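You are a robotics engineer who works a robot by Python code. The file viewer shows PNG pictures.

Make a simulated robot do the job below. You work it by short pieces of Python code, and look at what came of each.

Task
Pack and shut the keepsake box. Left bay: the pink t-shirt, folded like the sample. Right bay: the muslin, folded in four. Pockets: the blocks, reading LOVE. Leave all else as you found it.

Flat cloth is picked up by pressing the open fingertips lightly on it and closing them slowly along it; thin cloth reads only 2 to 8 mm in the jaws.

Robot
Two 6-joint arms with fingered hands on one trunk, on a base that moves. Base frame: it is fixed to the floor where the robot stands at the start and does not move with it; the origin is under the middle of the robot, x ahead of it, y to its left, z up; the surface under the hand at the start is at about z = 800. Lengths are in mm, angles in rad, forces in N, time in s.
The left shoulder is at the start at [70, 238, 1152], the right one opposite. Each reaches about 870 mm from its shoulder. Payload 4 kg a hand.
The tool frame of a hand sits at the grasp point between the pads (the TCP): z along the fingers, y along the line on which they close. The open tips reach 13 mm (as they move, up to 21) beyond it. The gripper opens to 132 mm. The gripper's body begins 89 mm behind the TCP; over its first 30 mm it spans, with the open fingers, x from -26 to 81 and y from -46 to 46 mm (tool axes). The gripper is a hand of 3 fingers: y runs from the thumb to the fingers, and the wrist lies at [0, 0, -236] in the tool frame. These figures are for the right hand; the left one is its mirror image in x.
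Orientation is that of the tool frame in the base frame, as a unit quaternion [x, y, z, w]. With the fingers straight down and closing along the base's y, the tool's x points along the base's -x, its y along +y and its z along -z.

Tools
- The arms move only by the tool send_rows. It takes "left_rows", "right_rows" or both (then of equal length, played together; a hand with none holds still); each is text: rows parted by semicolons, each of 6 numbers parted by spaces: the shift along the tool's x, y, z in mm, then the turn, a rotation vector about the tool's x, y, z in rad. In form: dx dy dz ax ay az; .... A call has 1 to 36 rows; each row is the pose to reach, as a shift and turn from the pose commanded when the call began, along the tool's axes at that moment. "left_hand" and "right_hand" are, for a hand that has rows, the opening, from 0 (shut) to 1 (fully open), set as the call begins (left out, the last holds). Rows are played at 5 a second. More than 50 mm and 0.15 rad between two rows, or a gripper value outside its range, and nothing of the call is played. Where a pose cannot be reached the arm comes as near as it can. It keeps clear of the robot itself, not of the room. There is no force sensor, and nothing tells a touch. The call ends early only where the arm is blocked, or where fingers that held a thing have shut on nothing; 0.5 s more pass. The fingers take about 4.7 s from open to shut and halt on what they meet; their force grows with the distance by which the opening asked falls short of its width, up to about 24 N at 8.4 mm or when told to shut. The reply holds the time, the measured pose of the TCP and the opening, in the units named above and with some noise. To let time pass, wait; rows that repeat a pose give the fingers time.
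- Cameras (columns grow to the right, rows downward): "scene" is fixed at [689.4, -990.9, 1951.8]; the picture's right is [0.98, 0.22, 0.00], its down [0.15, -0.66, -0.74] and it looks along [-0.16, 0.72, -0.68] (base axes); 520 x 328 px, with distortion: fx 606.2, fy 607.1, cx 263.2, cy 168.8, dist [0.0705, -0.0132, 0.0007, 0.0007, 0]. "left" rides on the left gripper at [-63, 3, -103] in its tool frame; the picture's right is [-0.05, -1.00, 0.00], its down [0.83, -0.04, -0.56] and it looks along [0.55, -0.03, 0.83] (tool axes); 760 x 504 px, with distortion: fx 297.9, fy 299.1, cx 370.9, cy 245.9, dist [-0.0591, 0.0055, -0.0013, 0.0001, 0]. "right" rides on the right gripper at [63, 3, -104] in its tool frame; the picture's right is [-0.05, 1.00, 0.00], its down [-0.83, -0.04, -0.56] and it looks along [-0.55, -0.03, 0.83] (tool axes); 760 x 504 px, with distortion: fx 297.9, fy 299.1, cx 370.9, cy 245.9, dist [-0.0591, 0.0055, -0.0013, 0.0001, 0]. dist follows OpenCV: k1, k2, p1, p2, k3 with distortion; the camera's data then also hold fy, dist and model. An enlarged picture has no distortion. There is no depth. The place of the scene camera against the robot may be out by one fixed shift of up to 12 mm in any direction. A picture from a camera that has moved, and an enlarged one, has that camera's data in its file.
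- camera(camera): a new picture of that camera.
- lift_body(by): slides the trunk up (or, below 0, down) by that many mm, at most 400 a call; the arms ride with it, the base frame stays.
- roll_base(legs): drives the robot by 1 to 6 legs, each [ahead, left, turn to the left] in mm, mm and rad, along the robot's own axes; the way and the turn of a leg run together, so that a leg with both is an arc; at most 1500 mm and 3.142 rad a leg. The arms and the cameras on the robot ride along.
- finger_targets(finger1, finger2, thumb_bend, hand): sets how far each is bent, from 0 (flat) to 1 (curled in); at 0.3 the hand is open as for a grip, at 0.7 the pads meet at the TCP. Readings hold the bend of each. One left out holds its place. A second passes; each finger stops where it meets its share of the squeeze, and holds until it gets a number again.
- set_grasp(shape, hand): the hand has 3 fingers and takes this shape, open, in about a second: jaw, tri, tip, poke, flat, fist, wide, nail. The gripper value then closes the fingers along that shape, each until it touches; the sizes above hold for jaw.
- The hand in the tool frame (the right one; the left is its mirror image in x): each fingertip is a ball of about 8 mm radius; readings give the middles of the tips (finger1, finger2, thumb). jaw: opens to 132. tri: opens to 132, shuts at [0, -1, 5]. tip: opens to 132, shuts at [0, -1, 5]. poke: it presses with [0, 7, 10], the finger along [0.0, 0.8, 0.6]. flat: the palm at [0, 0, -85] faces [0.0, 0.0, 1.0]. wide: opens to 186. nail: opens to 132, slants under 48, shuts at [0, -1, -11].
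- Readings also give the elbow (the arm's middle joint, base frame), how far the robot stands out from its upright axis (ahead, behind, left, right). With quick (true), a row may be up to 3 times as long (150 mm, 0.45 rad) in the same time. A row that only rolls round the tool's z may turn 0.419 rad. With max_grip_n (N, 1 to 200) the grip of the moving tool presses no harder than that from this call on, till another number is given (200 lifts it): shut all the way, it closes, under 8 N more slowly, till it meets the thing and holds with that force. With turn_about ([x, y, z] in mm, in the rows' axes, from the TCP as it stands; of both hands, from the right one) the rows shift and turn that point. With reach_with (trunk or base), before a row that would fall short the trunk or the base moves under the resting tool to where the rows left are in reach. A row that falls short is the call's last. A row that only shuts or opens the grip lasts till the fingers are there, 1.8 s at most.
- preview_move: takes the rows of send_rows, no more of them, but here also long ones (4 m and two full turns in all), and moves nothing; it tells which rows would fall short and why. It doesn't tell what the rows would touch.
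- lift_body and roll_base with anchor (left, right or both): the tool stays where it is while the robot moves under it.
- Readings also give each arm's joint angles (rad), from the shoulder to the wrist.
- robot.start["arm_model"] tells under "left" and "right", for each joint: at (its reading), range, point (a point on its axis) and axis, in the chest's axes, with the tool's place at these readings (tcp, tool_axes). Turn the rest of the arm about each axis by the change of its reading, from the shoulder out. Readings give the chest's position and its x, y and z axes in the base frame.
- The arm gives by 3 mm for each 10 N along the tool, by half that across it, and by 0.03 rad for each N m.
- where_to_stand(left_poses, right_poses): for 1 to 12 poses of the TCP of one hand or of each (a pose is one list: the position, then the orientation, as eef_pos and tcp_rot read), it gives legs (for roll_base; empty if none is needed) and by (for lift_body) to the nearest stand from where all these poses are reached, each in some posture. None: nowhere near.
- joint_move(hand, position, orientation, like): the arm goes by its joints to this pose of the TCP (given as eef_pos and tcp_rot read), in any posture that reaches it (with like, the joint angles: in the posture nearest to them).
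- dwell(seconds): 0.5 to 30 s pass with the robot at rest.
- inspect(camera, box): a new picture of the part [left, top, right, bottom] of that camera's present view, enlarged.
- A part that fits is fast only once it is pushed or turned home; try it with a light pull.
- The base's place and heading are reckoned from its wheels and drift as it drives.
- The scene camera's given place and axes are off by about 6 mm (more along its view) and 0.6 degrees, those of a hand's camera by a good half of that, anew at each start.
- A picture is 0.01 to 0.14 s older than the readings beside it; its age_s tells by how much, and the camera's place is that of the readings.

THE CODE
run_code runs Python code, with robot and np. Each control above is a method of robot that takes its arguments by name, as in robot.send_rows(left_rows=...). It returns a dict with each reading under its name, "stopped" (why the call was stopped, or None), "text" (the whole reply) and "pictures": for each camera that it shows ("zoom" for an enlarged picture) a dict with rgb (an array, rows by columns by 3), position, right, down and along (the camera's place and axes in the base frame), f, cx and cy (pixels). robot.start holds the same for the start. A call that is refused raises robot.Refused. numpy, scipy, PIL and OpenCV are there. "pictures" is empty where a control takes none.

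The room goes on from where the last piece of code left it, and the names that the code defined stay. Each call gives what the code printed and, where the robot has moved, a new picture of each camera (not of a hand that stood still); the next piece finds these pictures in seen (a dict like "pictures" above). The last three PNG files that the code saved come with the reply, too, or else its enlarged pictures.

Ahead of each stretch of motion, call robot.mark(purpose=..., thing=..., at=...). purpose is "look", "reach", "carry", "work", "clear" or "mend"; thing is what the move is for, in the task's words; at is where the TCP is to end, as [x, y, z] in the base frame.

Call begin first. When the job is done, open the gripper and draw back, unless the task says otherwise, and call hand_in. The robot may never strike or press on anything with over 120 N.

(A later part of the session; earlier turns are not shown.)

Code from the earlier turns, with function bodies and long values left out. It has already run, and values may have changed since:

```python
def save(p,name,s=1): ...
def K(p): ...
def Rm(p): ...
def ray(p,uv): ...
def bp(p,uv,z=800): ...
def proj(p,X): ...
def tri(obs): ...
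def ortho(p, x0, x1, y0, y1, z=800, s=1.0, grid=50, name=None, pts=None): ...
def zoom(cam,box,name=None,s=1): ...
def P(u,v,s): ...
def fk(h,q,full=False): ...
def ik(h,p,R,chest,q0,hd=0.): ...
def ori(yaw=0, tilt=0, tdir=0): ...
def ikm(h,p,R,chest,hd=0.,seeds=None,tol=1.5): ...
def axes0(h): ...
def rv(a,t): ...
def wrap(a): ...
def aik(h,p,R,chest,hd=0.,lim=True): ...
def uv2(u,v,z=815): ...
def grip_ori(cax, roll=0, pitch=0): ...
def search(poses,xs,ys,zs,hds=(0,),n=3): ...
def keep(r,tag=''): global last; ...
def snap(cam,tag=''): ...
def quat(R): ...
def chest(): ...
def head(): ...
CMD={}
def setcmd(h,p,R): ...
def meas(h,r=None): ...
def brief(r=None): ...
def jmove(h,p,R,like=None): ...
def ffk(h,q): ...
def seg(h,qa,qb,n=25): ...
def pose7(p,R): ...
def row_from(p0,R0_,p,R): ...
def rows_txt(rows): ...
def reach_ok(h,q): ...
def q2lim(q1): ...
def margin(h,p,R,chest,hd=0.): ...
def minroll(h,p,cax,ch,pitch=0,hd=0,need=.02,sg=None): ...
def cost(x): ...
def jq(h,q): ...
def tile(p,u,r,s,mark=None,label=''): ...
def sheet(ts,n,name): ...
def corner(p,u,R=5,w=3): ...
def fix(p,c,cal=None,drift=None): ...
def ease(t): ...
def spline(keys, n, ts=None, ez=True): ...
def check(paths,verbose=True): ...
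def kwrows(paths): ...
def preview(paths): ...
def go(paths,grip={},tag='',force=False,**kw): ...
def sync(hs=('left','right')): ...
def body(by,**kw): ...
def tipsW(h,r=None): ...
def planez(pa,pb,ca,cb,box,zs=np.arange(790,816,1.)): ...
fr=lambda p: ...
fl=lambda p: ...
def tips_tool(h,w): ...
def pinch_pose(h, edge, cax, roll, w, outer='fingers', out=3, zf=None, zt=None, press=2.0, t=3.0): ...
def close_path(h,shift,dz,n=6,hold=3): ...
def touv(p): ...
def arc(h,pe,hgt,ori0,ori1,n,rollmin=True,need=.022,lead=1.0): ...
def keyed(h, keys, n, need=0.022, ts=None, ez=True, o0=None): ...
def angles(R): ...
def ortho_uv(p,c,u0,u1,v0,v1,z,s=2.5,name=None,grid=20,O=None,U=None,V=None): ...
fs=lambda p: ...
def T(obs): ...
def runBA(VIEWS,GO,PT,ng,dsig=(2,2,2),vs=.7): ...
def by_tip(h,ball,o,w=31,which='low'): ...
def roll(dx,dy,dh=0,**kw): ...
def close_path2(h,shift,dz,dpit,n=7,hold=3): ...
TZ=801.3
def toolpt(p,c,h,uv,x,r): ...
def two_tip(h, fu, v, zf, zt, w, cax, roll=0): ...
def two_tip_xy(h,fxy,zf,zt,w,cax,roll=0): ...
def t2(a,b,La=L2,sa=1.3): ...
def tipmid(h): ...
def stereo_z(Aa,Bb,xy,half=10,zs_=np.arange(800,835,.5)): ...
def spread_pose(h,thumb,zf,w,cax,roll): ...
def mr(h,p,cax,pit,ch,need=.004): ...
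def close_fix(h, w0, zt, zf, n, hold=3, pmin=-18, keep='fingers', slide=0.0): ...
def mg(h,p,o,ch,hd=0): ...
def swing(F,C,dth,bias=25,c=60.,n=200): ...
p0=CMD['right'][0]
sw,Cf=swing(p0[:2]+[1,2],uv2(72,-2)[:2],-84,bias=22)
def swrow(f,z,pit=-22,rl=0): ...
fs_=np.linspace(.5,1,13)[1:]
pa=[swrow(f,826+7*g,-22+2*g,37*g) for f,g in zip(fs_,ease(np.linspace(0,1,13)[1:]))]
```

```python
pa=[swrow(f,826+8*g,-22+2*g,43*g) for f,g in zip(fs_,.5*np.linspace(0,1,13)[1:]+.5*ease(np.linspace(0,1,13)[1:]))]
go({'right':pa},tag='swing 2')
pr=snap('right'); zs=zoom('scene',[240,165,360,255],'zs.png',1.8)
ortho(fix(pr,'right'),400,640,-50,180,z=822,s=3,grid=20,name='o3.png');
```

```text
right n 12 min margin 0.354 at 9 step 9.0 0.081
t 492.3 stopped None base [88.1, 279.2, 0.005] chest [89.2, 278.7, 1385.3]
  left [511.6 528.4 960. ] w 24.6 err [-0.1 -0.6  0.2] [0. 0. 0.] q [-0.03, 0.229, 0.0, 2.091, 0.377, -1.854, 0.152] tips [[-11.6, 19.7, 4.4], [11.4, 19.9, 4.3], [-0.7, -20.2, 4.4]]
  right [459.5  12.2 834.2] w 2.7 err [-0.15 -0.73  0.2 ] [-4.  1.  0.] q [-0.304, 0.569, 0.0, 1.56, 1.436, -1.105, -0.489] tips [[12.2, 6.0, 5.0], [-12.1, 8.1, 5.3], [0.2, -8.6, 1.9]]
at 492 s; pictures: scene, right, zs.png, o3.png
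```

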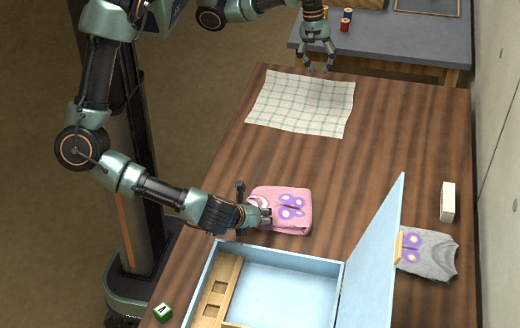

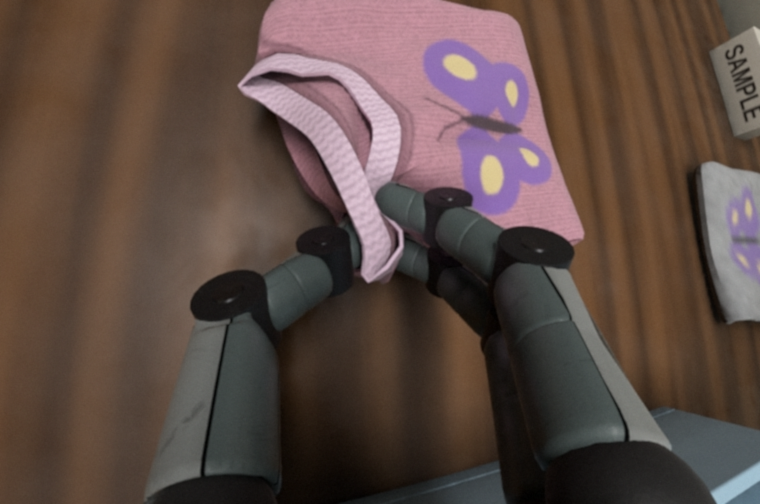

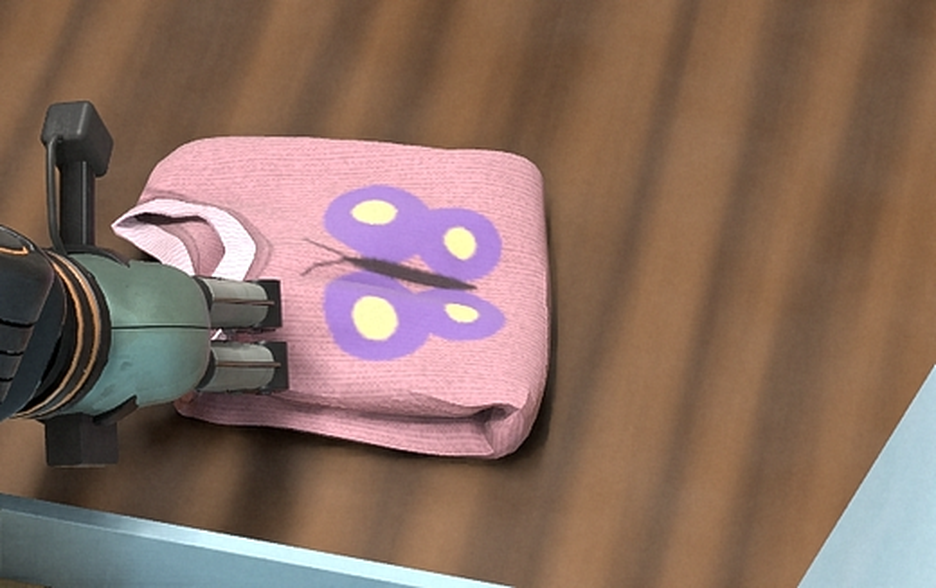

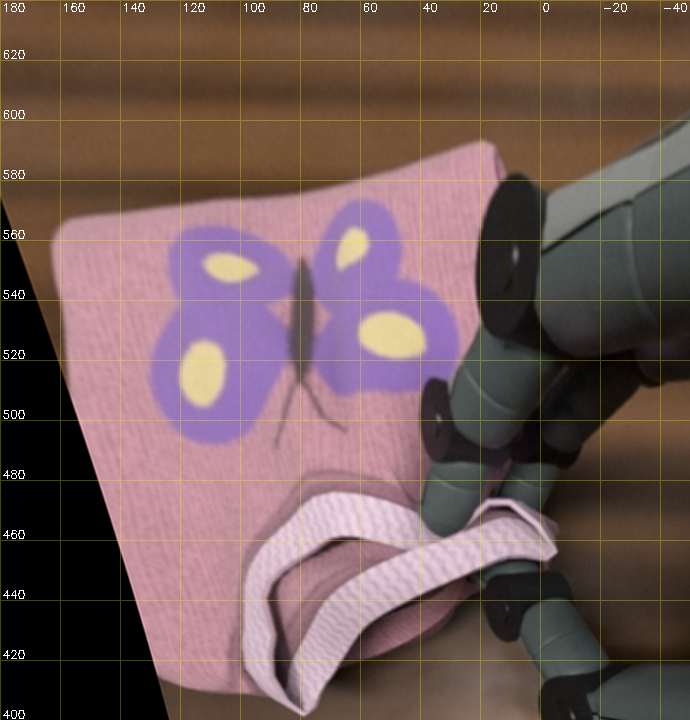

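```python
robot.mark(purpose='reach',thing='pink t-shirt',at=[425,120,820])
body(102,anchor='right')
roll(-76,-258,anchor='right')
pl=snap('left')
pa=keyed('left',[((428,175,940),(4,-16,-12)),((418,135,885),(6,-20,-12))],10,need=.003)
go({'left':pa},{'left':42},tag='over N')
pl=snap('left'); zs=zoom('scene',[235,165,335,245],'zs.png',1.8)
ortho(fix(pl,'left'),370,610,-20,190,z=822,s=3,grid=20,name='o2.png');
```

```text
t 494.5 stopped None base [88.1, 279.2, 0.005] chest [89.7, 279.0, 1486.8]
  left [ 511.5  528.5 1061.9] w 24.6 err [0. 0. 0.] [0. 0. 0.] q [-0.031, 0.23, 0.0, 2.093, 0.379, -1.855, 0.154] tips [[-11.6, 19.7, 4.4], [11.4, 19.9, 4.3], [-0.7, -20.2, 4.4]]
  right [459.7  12.2 833.2] w 2.7 err [0. 0. 0.] [0. 0. 0.] q [-0.106, 0.393, 0.0, 1.063, 1.408, -1.1, -0.852] tips [[12.2, 6.0, 5.0], [-12.1, 8.1, 5.3], [0.2, -8.6, 1.9]]
t 500.4 stopped None base [12.8, 15.3, 0.005] chest [13.6, 20.1, 1486.8]
  left [ 435.4  269.1 1061.9] w 24.6 err [0. 0. 0.] [0. 0. 0.] q [-0.031, 0.23, 0.0, 2.094, 0.379, -1.855, 0.154] tips [[-11.6, 19.7, 4.4], [11.4, 19.9, 4.3], [-0.7, -20.2, 4.4]]
  right [459.1  11.6 834. ] w 2.7 err [0. 0. 0.] [0. 0. 0.] q [0.075, -0.131, 0.0, 1.0, 0.812, -0.932, -0.599] tips [[12.2, 6.0, 5.0], [-12.1, 8.1, 5.3], [0.3, -8.5, 2.5]]
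left n 10 min margin 0.011 at 9 step 29.6 0.029
t 503.0 stopped None base [12.8, 15.5, 0.005] chest [13.6, 19.5, 1486.8]
  left [417.4 134.4 885.1] w 42.1 err [-0.6 -0.6  0.1] [ 0. -0. -1.] q [-0.187, -0.147, 0.0, 1.639, 0.202, -1.23, -0.028] tips [[-11.9, 28.8, 4.9], [11.7, 29.9, 5.0], [0.0, -29.5, 3.9]]
  right [459.2  11.4 833.9] w 2.7 err [ 0.1 -0.2 -0.1] [0. 0. 0.] q [0.075, -0.131, 0.0, 0.998, 0.81, -0.932, -0.599] tips [[12.2, 6.0, 5.0], [-12.1, 8.1, 5.3], [0.3, -8.5, 2.5]]
at 503 s; pictures: scene, left, zs.png, o2.png
```

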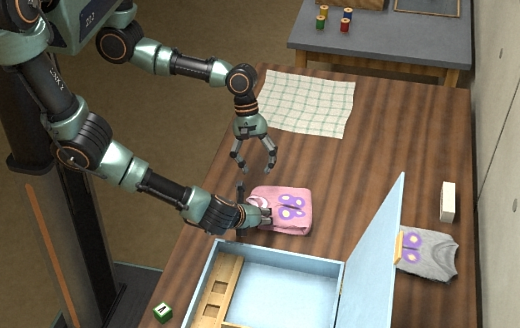

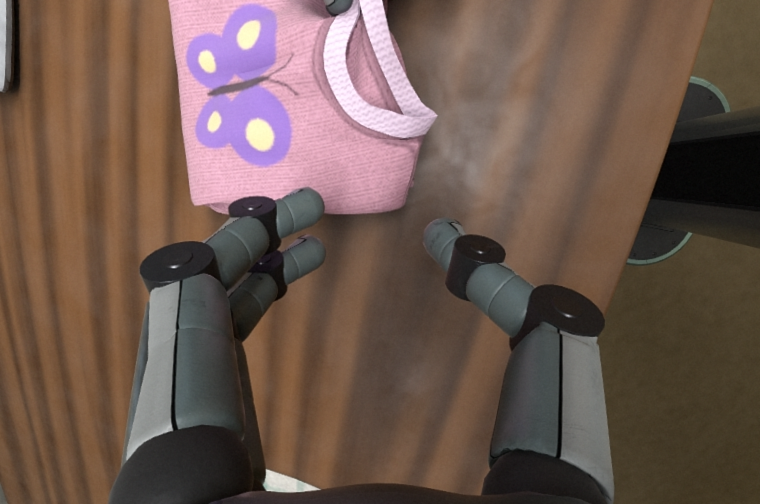

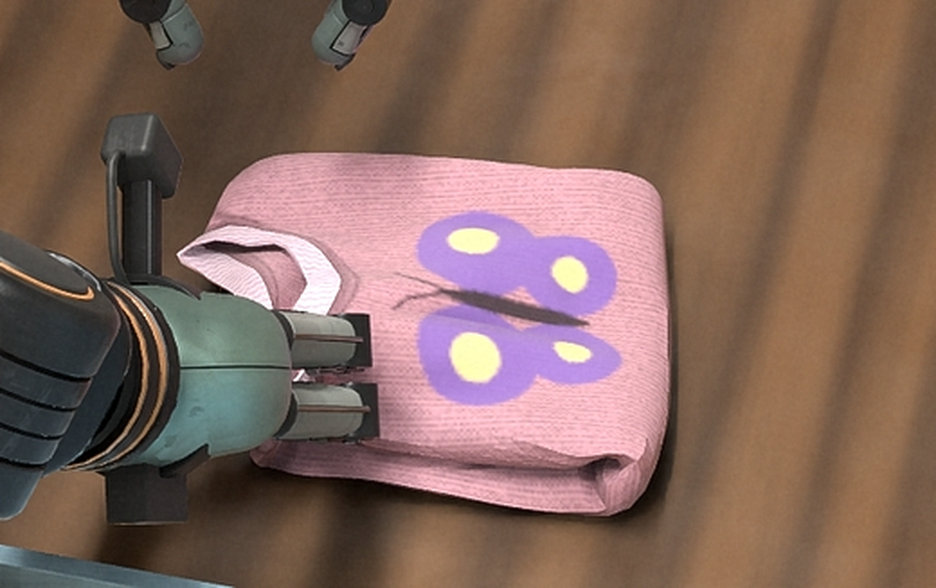

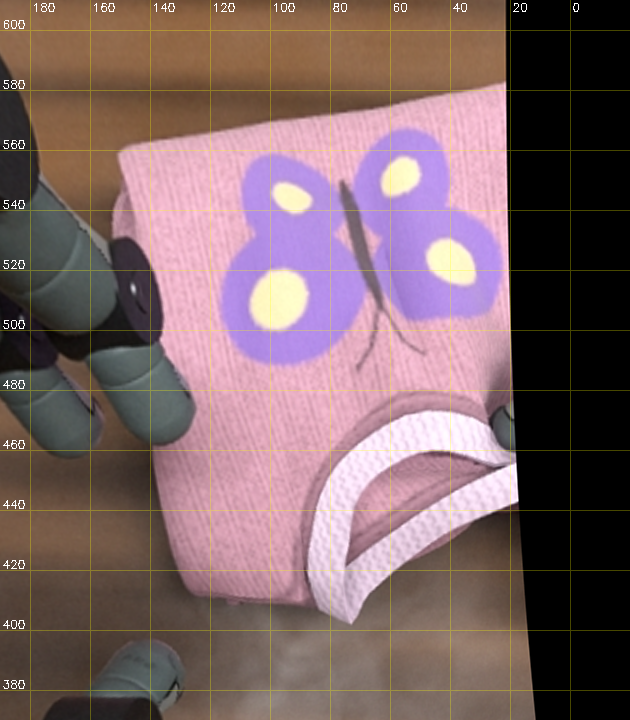

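```python
def hand_spheres(h,w):
    # (x,y,z,r) in the tool frame
    s=1 if h=='right' else -1; d=w-31; S=[]
    def seg(a,b,r,n=5):
        for t in np.linspace(0,1,n): S.append([*(np.array(a)*(1-t)+np.array(b)*t),r])
    for x in (12,-12):
        j=[(x,w/2+8.2,4.9),(x,37+.46*d,-18),(x,46+.3*d,-49),(x,30,-95)]
        seg(j[0],j[1],8.5); seg(j[1],j[2],11.5); seg(j[2],j[3],12,6)
    j=[(0,-w/2-9.5,4.1),(0,-34-.46*d,-19),(0,-50-.3*d,-47),(0,-32,-95)]
    seg(j[0],j[1],8.5); seg(j[1],j[2],11.5); seg(j[2],j[3],12,6)
    for z in (-112,-130):
        for y in (-20,0,20): S.append([0,y,z,28])
    for z in (-155,-180,-205): S.append([0,0,z,42])
    S.append([0,0,-240,55]); S.append([0,25,-236,52]); S.append([0,-25,-236,52])
    S.append([66*s,3,-108,20]); seg((35*s,3,-135),(62*s,3,-115),10,3)
    S.append([-42*s,0,-150,20])
    return np.array(S,float)
def hand_world(h,p,R,w):
    S=hand_spheres(h,w); return np.c_[p+S[:,:3]@R.T,S[:,3]]
def hand_gap(a,b):
    D=np.linalg.norm(a[:,None,:3]-b[None,:,:3],axis=2)-a[:,None,3]-b[None,:,3]; return round(float(D.min()),1)
w=42
pN,RN,pitN=pinch_pose('left',(405,105),10,-20,w,outer='thumb',out=8,zf=TZ+10,zt=TZ,press=2.3); oN=(10,-20,pitN)
print(pN,pitN,margin('left',pN,RN,chest(),head())[0],(pN+tips_tool('left',w)@RN.T).round(1))
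print(hand_gap(hand_world('left',pN,RN,w),hand_world('right',*CMD['right'],3)), hand_gap(hand_world('left',pN+[20,3,0],grip_ori(10,-20,-26),3),hand_world('right',*CMD['right'],3)))
go({'left':keyed('left',[(pN+[0,2,12],oN),(pN,oN)],7,need=0,ts=[0,.7,1])},tag='on N')
print(tipsW('left').round(1))
zoom('left',[230,90,530,330],'zl0.png',1.2); zoom('scene',[235,165,305,225],'zs.png',1.7);
```

```text
[425.05 109.96 818.23] -14.299999999999777 -0.027 [[455.3 102.1 825. ]
 [453.4 124.7 817. ]
 [397.1 103.6 807. ]]
56.3 57.3
left extra roll [1. 2. 3. 4. 4. 4. 3.]
left n 7 min margin 0.001 at 6 step 15.9 0.027
t 504.7 stopped None base [12.8, 15.5, 0.005] chest [11.9, 19.5, 1487.0]
  left [424.5 110.1 821.7] w 42.5 err [-0.55  0.14  3.47] [-5.  4.  0.] q [-0.127, -0.155, 0.0, 1.342, 0.269, -0.941, -0.051] tips [[-11.9, 28.8, 4.9], [11.7, 29.9, 5.0], [-0.3, -28.3, 4.3]]
  right [458.4  11.5 834.3] w 2.7 err [-0.7 -0.1  0.3] [0. 0. 0.] q [0.077, -0.131, 0.0, 0.997, 0.812, -0.932, -0.599] tips [[12.2, 6.0, 5.0], [-12.1, 8.1, 5.3], [0.3, -8.5, 2.5]]
[[454.2 102.3 828.9]
 [453.7 124.2 820. ]
 [398.7 103.5 811.1]]
at 505 s; pictures: scene, left, zl0.png, zs.png
```

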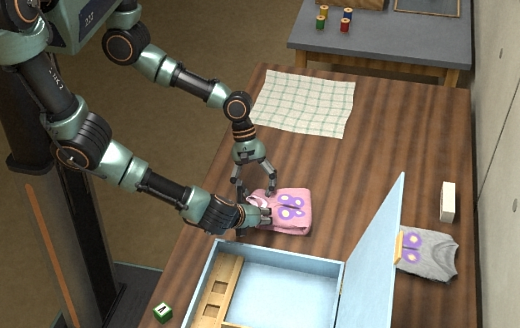

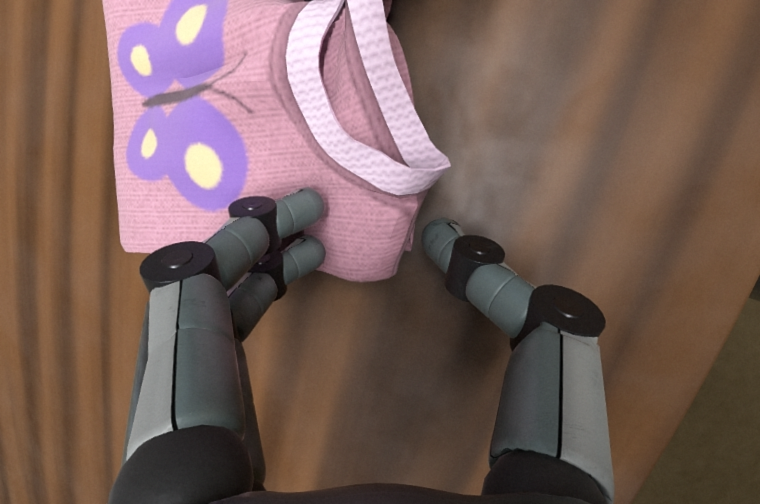

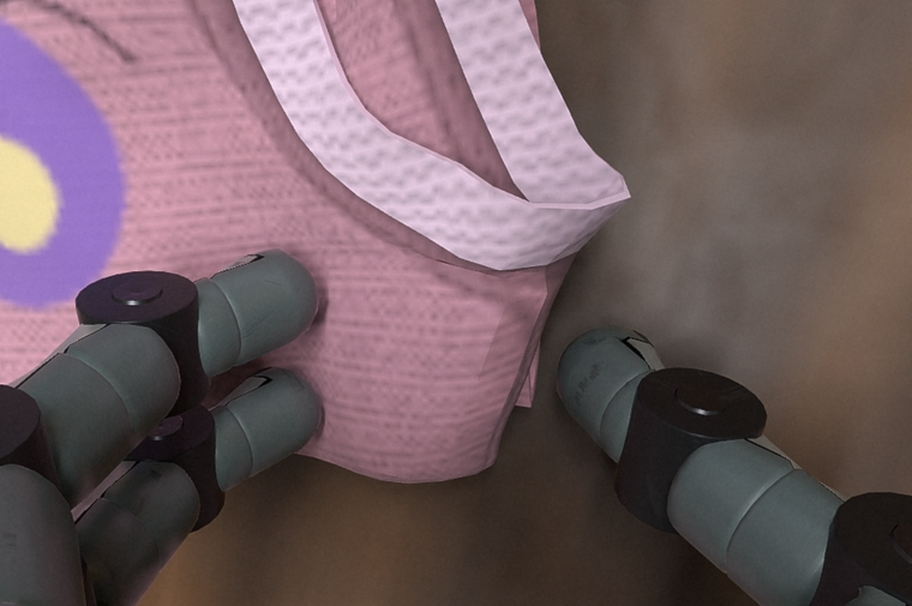

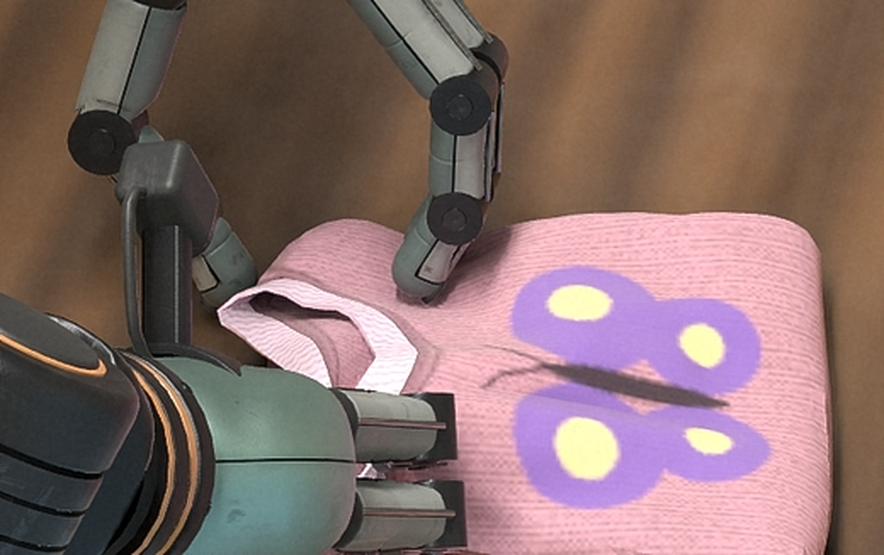

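```python
go({'left':close_fix('left',42,806.6,815.3,8,hold=3,pmin=-26)},{'left':0},tag='pinch N')
print(tipsW('left').round(1))
zoom('left',[230,90,530,330],'zl0.png',1.2); zoom('scene',[235,165,325,240],'zs.png',1.7);
```

```text
left n 11 min margin -0.008 at 5 step 2.6 0.051
t 507.3 stopped None base [12.8, 15.5, 0.005] chest [13.0, 19.5, 1486.8]
  left [445.3 112.9 819.4] w 1.6 err [ 1.38 -0.39  2.33] [ 2. -3.  3.] q [-0.168, -0.168, 0.0, 1.316, 0.297, -0.681, -0.175] tips [[-12.0, 7.1, 6.3], [11.8, 9.2, 6.5], [0.7, -11.3, 3.5]]
  right [459.3  11.3 834.1] w 2.7 err [ 0.2 -0.3  0.1] [0. 0. 0.] q [0.077, -0.131, 0.0, 0.997, 0.81, -0.932, -0.599] tips [[12.2, 6.0, 5.0], [-12.1, 8.1, 5.3], [0.3, -8.5, 2.5]]
[[454.4 100.8 821.5]
 [456.6 123.4 814. ]
 [437.  110.7 811.3]]
at 507 s; pictures: scene, left, zl0.png, zs.png
```

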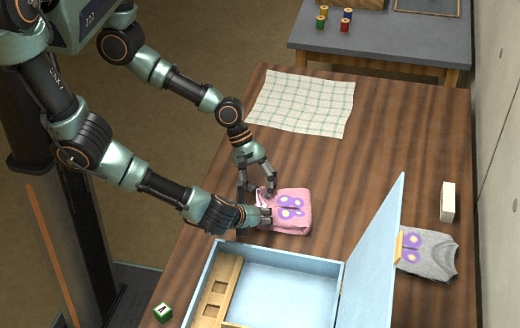

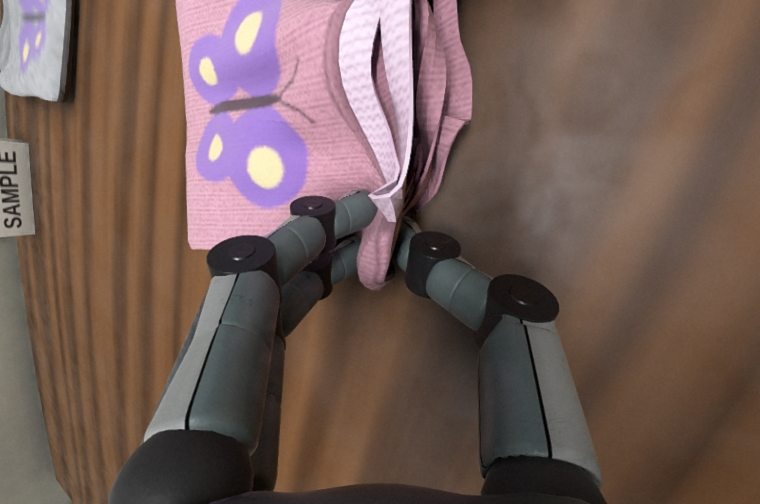

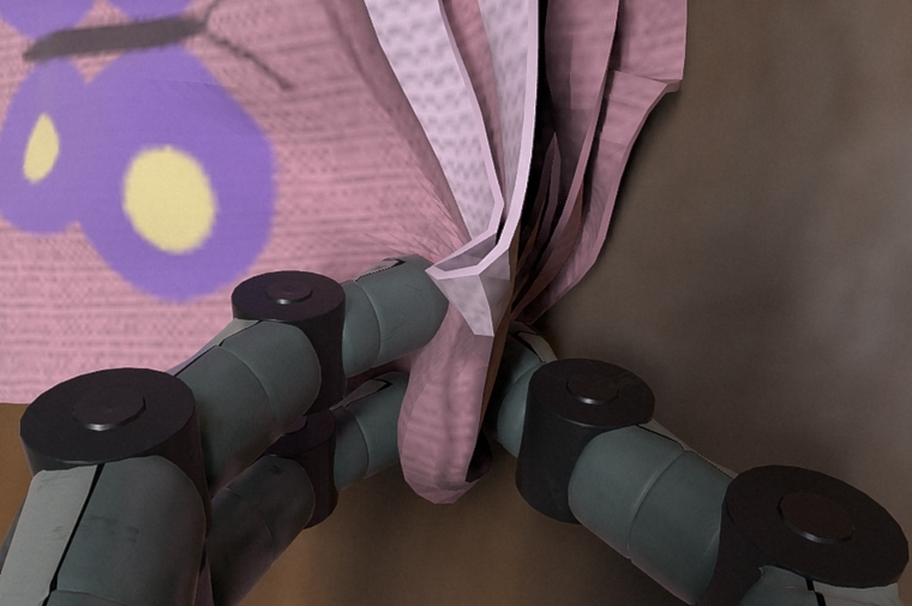

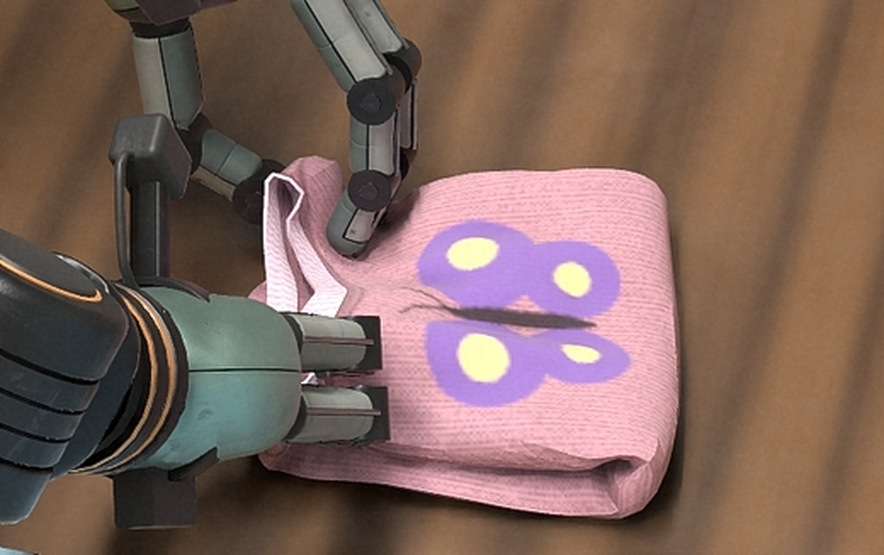

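```python
BOX=dict(left=((369,678),(-107,-100),(801,864.5)),right=((369,678),(-506,-499),(801,864.5)),front=((369,376.5),(-506,-100),(801,864.5)),back=((670,678),(-506,-100),(801,864.5)),
         div=((443,670),(-302.5,-295.5),(801,842)),rail=((376,443),(-506,-100),(801,822)),floor=((369,678),(-506,-100),(795,807)),table=((262,975),(-589,763),(700,801.3)))
def box_gap(S,skip=(),lid=True):
    out={}
    for k,b in BOX.items():
        if k in skip: continue
        lo=np.array([x[0] for x in b]);hi=np.array([x[1] for x in b])
        d=np.linalg.norm(np.maximum(0,np.maximum(lo-S[:,:3],S[:,:3]-hi)),axis=1)-S[:,3]; out[k]=round(float(d.min()),1)
    if lid:
        a=np.array([680,0,865.]); e=np.array([80,0,295.]); L=np.linalg.norm(e); e/=L; n=np.array([e[2],0,-e[0]])
        Q=np.c_[(S[:,:3]-a)@e,S[:,1],(S[:,:3]-a)@n]; lo=np.array([0,-506,-8]);hi=np.array([L,-97,5])
        out['lid']=round(float((np.linalg.norm(np.maximum(0,np.maximum(lo-Q,Q-hi)),axis=1)-S[:,3]).min()),1)
    return out
def worst(d,n=3): return sorted(d.items(),key=lambda kv:kv[1])[:n]
ch=(62,-238,1487)
for z in (830,838,846):
  for pit in (-15,-30):
    rl=mr('left',(516,-148,z),0,pit,ch); rr=mr('right',(516,-250,z),0,pit,ch) or 47
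    print(z,pit,rl,rr,[ (worst(box_gap(hand_world('left',np.array([516,-148,z]),grip_ori(0,-rl,pit),w_)),2),worst(box_gap(hand_world('right',np.array([516,-250,z]),grip_ori(0,rr,pit),w_)),2)) for w_ in (3,30)])
robot.mark(purpose='carry',thing='pink t-shirt',at=[516,-148,836])
pl_=keyed('left',[((447,113,836),(8,-24,-22)),((448,113,862),(5,-24,-18))],5,need=.003)
pr_=keyed('right',[((457,12,842),(0,43,-19)),((452,11,862),(0,44,-17))],5,need=.003)
go({'left':pl_,'right':pr_},tag='lift packet 1')
zoom('scene',[225,160,325,245],'zs.png',1.7);
```

```text
830 -15 19 38 [([('left', 6.7), ('floor', 7.9)], [('floor', 6.1), ('div', 9.1)]), ([('floor', 4.4), ('left', 7.5)], [('floor', 5.0), ('div', 7.8)])]
830 -30 20 39 [([('left', 5.7), ('floor', 5.7)], [('div', -0.3), ('floor', 6.2)]), ([('floor', -1.1), ('table', 4.6)], [('div', -1.7), ('floor', -0.5)])]
838 -15 20 38 [([('left', 8.4), ('floor', 15.9)], [('div', 14.0), ('floor', 14.1)]), ([('left', 9.6), ('floor', 12.4)], [('floor', 13.0), ('div', 13.1)])]
838 -30 21 39 [([('left', 7.1), ('floor', 13.7)], [('div', 5.3), ('floor', 14.2)]), ([('left', 6.2), ('floor', 6.9)], [('div', 2.8), ('floor', 7.5)])]
846 -15 20 39 [([('left', 10.9), ('floor', 23.9)], [('div', 18.3), ('floor', 22.0)]), ([('left', 12.1), ('floor', 20.4)], [('div', 18.6), ('floor', 21.1)])]
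846 -30 21 40 [([('left', 10.0), ('floor', 21.7)], [('div', 9.0), ('floor', 22.3)]), ([('left', 9.1), ('floor', 14.9)], [('div', 6.5), ('floor', 15.5)])]
left extra roll [1. 1. 0. 0. 0.]
left n 5 min margin 0.01 at 0 step 12.0 0.043
right n 5 min margin 0.026 at 2 step 7.7 0.015
t 509.0 stopped None base [12.8, 15.5, 0.005] chest [13.5, 19.7, 1486.8]
  left [447.8 112.8 862.5] w 0.4 err [-0.2 -0.2  0.5] [ 2.  2. -1.] q [-0.124, -0.147, 0.0, 1.468, 0.3, -1.038, -0.138] tips [[-12.0, 7.1, 6.3], [11.7, 8.5, 5.7], [0.7, -11.3, 3.5]]
  right [452.2  10.8 861.8] w 2.7 err [ 0.2 -0.2 -0.2] [-0. -1.  1.] q [0.028, -0.134, 0.0, 1.157, 0.752, -1.059, -0.473] tips [[12.2, 6.0, 5.0], [-12.1, 8.1, 5.3], [0.3, -8.5, 2.5]]
at 509 s; pictures: scene, right, left, zs.png
```

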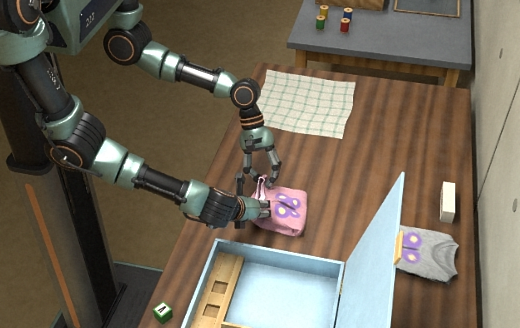

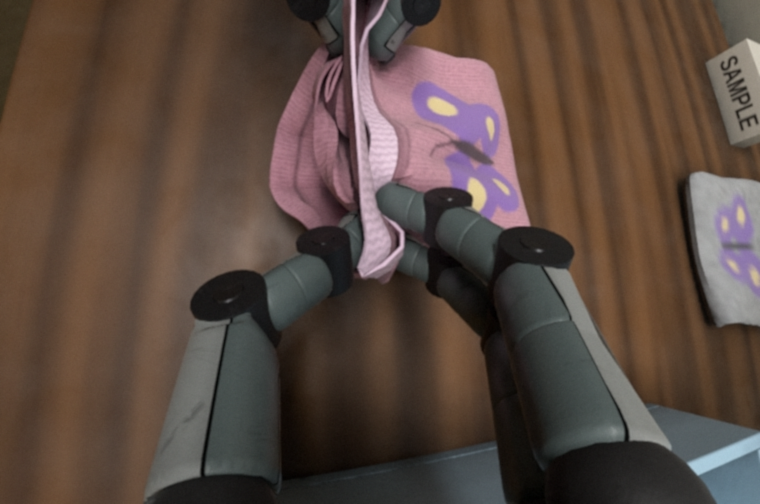

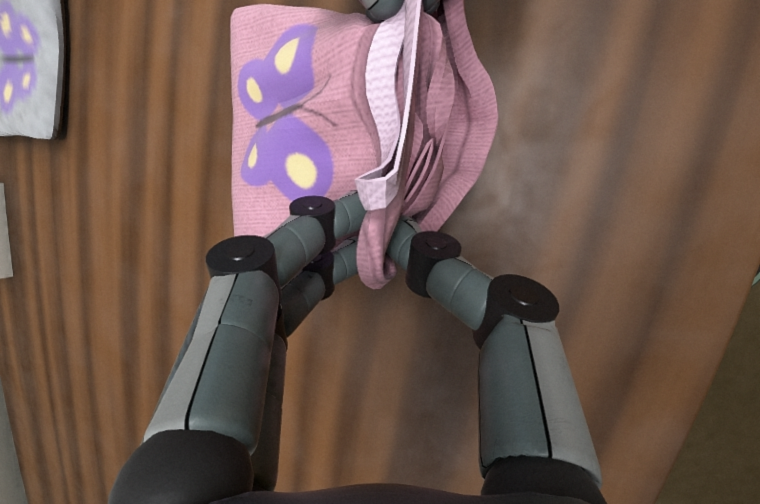

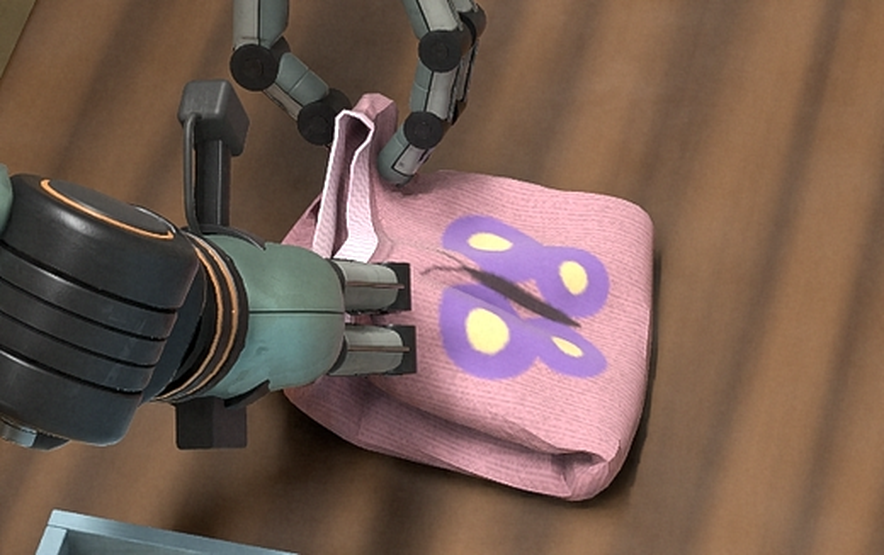

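```python
zoom('right',[240,20,440,260],'zr0.png',1.4); zoom('left',[330,0,530,260],'zl0.png',1.4); zoom('scene',[245,205,295,240],'zs.png',1.7);
```

```text
at 509 s; pictures: zr0.png, zl0.png, zs.png
```

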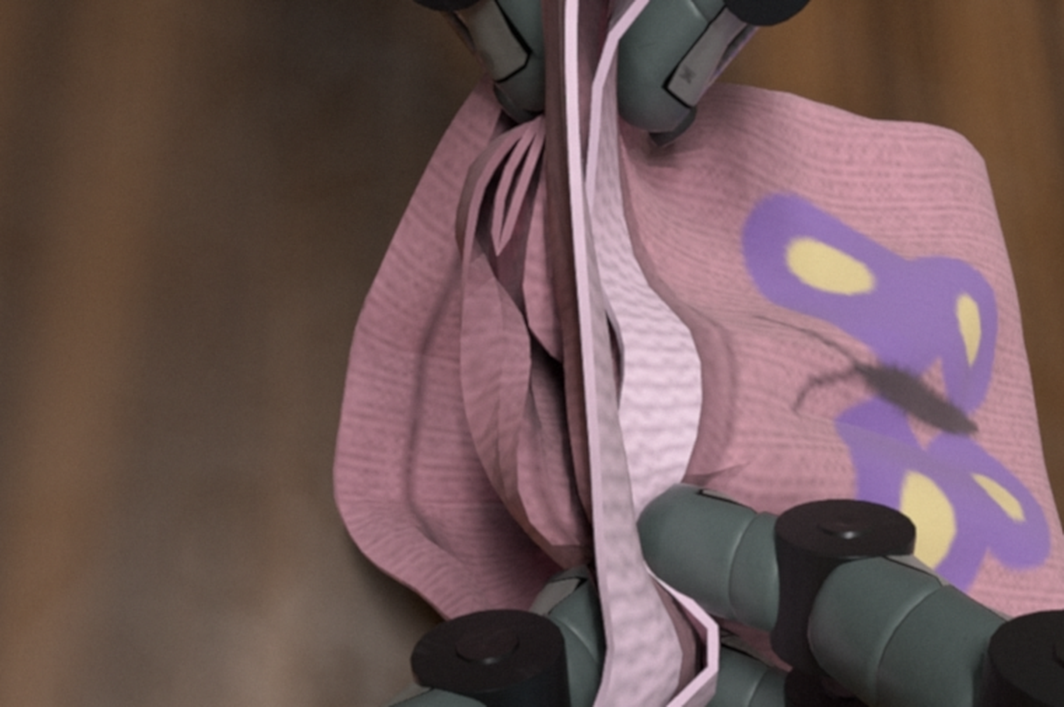

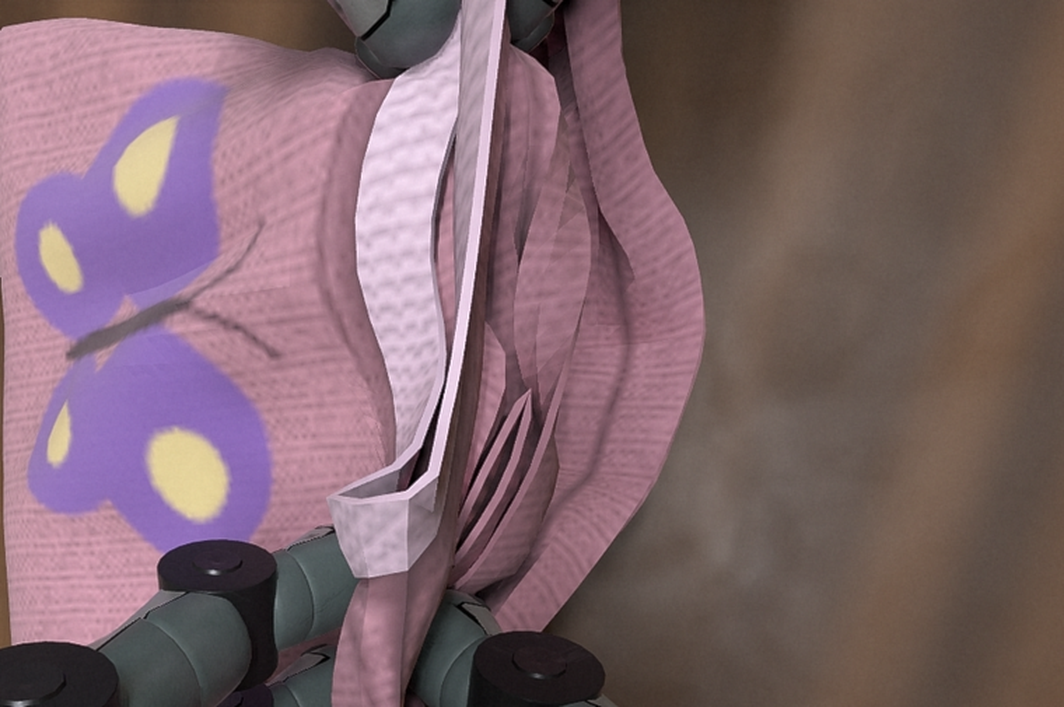

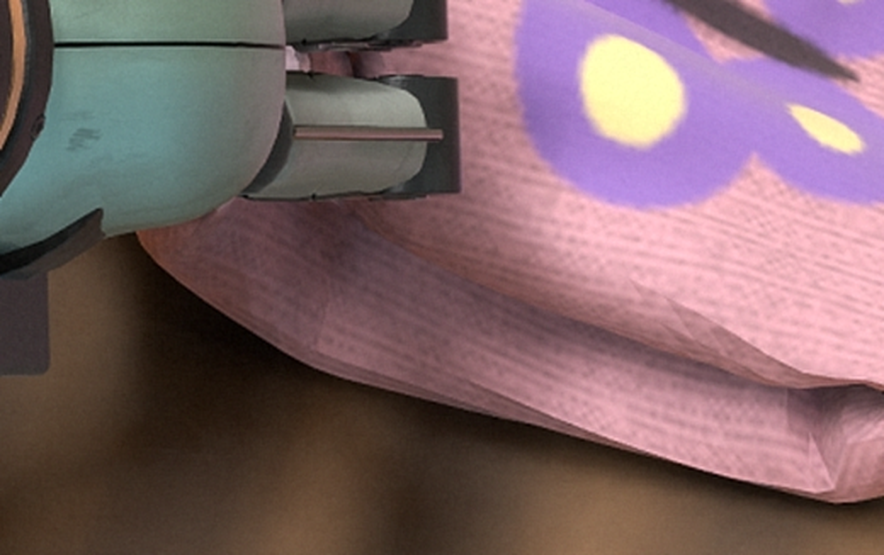

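```python
pl_=keyed('left',[((490,114,920),(2,-23,-17)),((545,115,975),(0,-22,-17)),((560,115,1022),(0,-22,-19))],10,need=.003)
pr_=keyed('right',[((492,10,920),(0,43,-17)),((545,10,975),(0,42,-17)),((560,10,1022),(0,42,-19))],10,need=.003)
go({'left':pl_,'right':pr_},tag='lift packet 2')
zoom('scene',[265,110,375,220],'zs.png',1.7);
```

```text
left extra roll [0. 0. 0. 0. 0. 0. 1. 1. 1. 1.]
right extra roll [0. 0. 0. 0. 0. 1. 1. 1. 2. 2.]
left n 10 min margin 0.008 at 3 step 27.8 0.016
right n 10 min margin 0.009 at 8 step 27.3 0.016
t 511.7 stopped None base [12.8, 15.5, 0.005] chest [14.9, 19.9, 1486.8]
  left [ 559.9  115.1 1021.7] w 0.4 err [-0.1  0.1 -0.3] [0. 4. 0.] q [0.201, -0.152, 0.0, 1.611, 0.251, -1.491, -0.044] tips [[-12.0, 7.1, 6.3], [11.7, 8.5, 5.7], [0.7, -11.3, 3.5]]
  right [ 560.1   10.  1021.4] w 2.7 err [ 0.1  0.  -0.6] [-4.  1. -1.] q [0.237, -0.161, 0.0, 1.419, 0.616, -1.375, -0.154] tips [[12.2, 6.0, 5.0], [-12.1, 8.1, 5.3], [0.1, -8.5, 2.9]]
at 512 s; pictures: scene, right, left, zs.png
```

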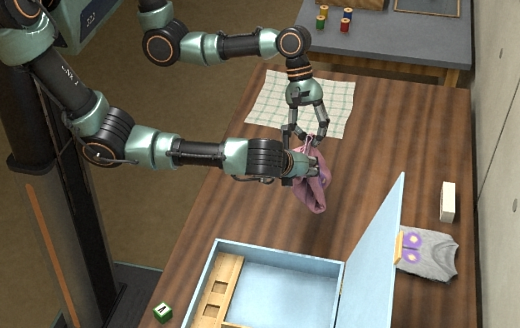

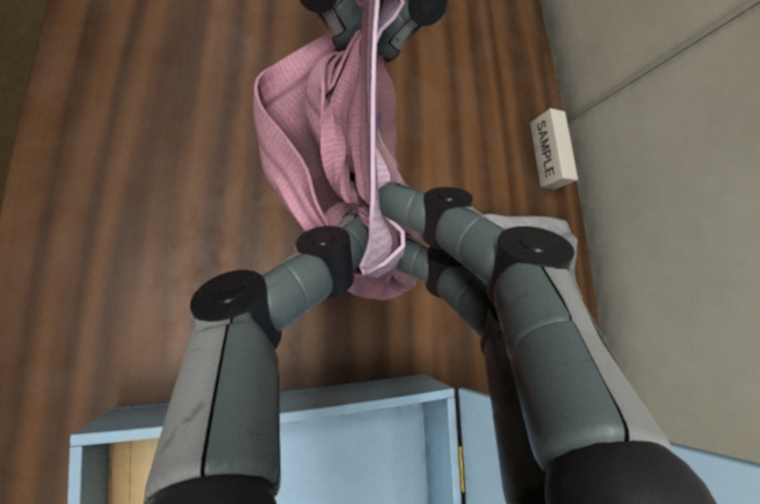

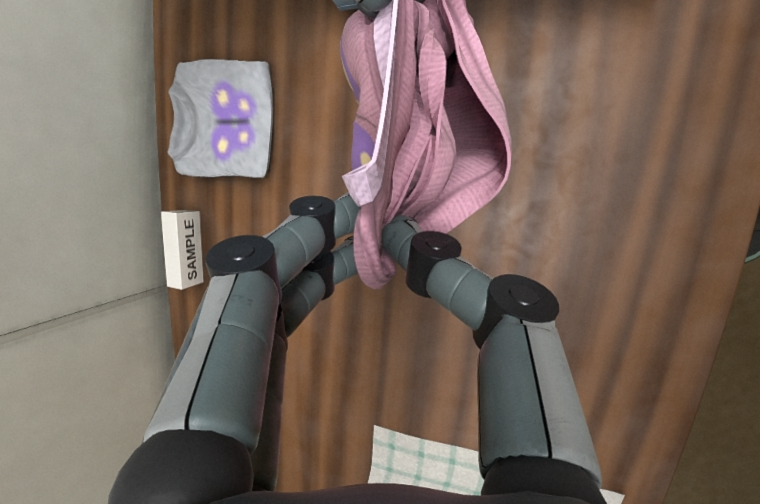

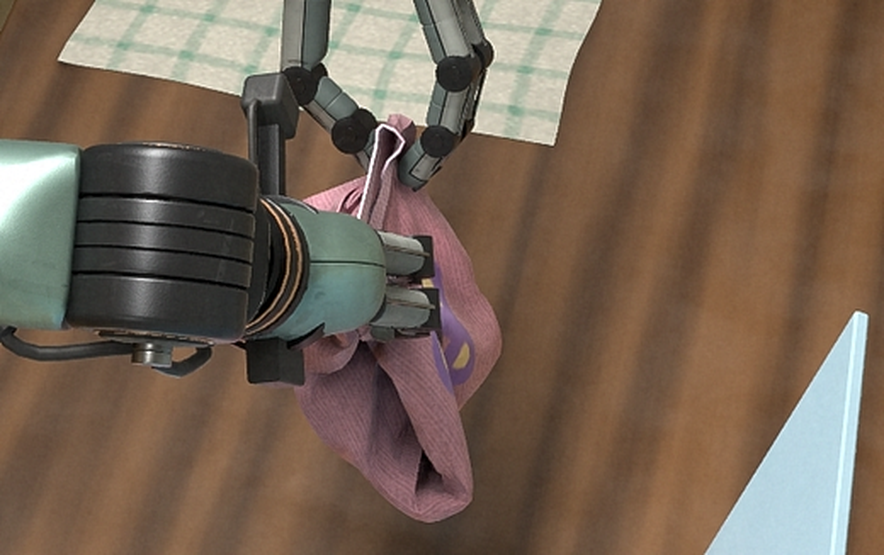

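```python
zs=zoom('scene',[265,110,375,220]); S_=fix(zs,'scene')
d=ray(S_,(430/1.7,520/1.7)); print(d)
for yy in (-15,0,15):
    o_=np.array(S_['position']); dd=bp(S_,(430/1.7,520/1.7),800)-o_; t=(yy-o_[1])/dd[1]; print(yy,(o_+t*dd).round())
```

```text
[[-0.06  0.69 -0.72]]
-15 [597. -15. 918.]
0 [596.   0. 903.]
15 [595.  15. 887.]
at 512 s; pictures: 727_zoom.png
```

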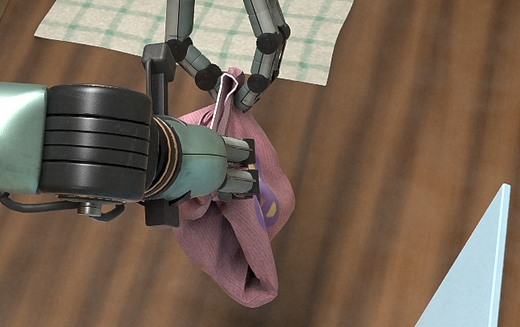

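```python
roll(38,-258)
pl=snap('left'); pr=snap('right')
ortho(fix(pl,'left'),350,720,-330,-60,z=864.5,s=2.4,grid=20,name='o2.png'); ortho(fix(pr,'right'),350,720,-530,-160,z=842,s=2.2,grid=20,name='o3.png');
zs=zoom('scene',[230,190,390,310],'zs.png',1.7)
```

```text
t 514.5 stopped None base [50.0, -242.6, 0.007] chest [54.1, -242.3, 1486.8]
  left [ 599.1 -146.9 1021.7] w 0.4 err [0. 0. 0.] [0. 0. 0.] q [0.201, -0.154, 0.0, 1.611, 0.251, -1.491, -0.044] tips [[-12.0, 7.1, 6.3], [11.7, 8.5, 5.7], [0.7, -11.3, 3.5]]
  right [ 599.3 -252.3 1021.5] w 2.7 err [0. 0. 0.] [0. 0. 0.] q [0.237, -0.157, 0.0, 1.417, 0.621, -1.375, -0.154] tips [[12.2, 6.0, 5.0], [-12.1, 8.1, 5.3], [0.1, -8.5, 2.9]]
at 515 s; pictures: scene, right, left, o2.png, o3.png, zs.png
```

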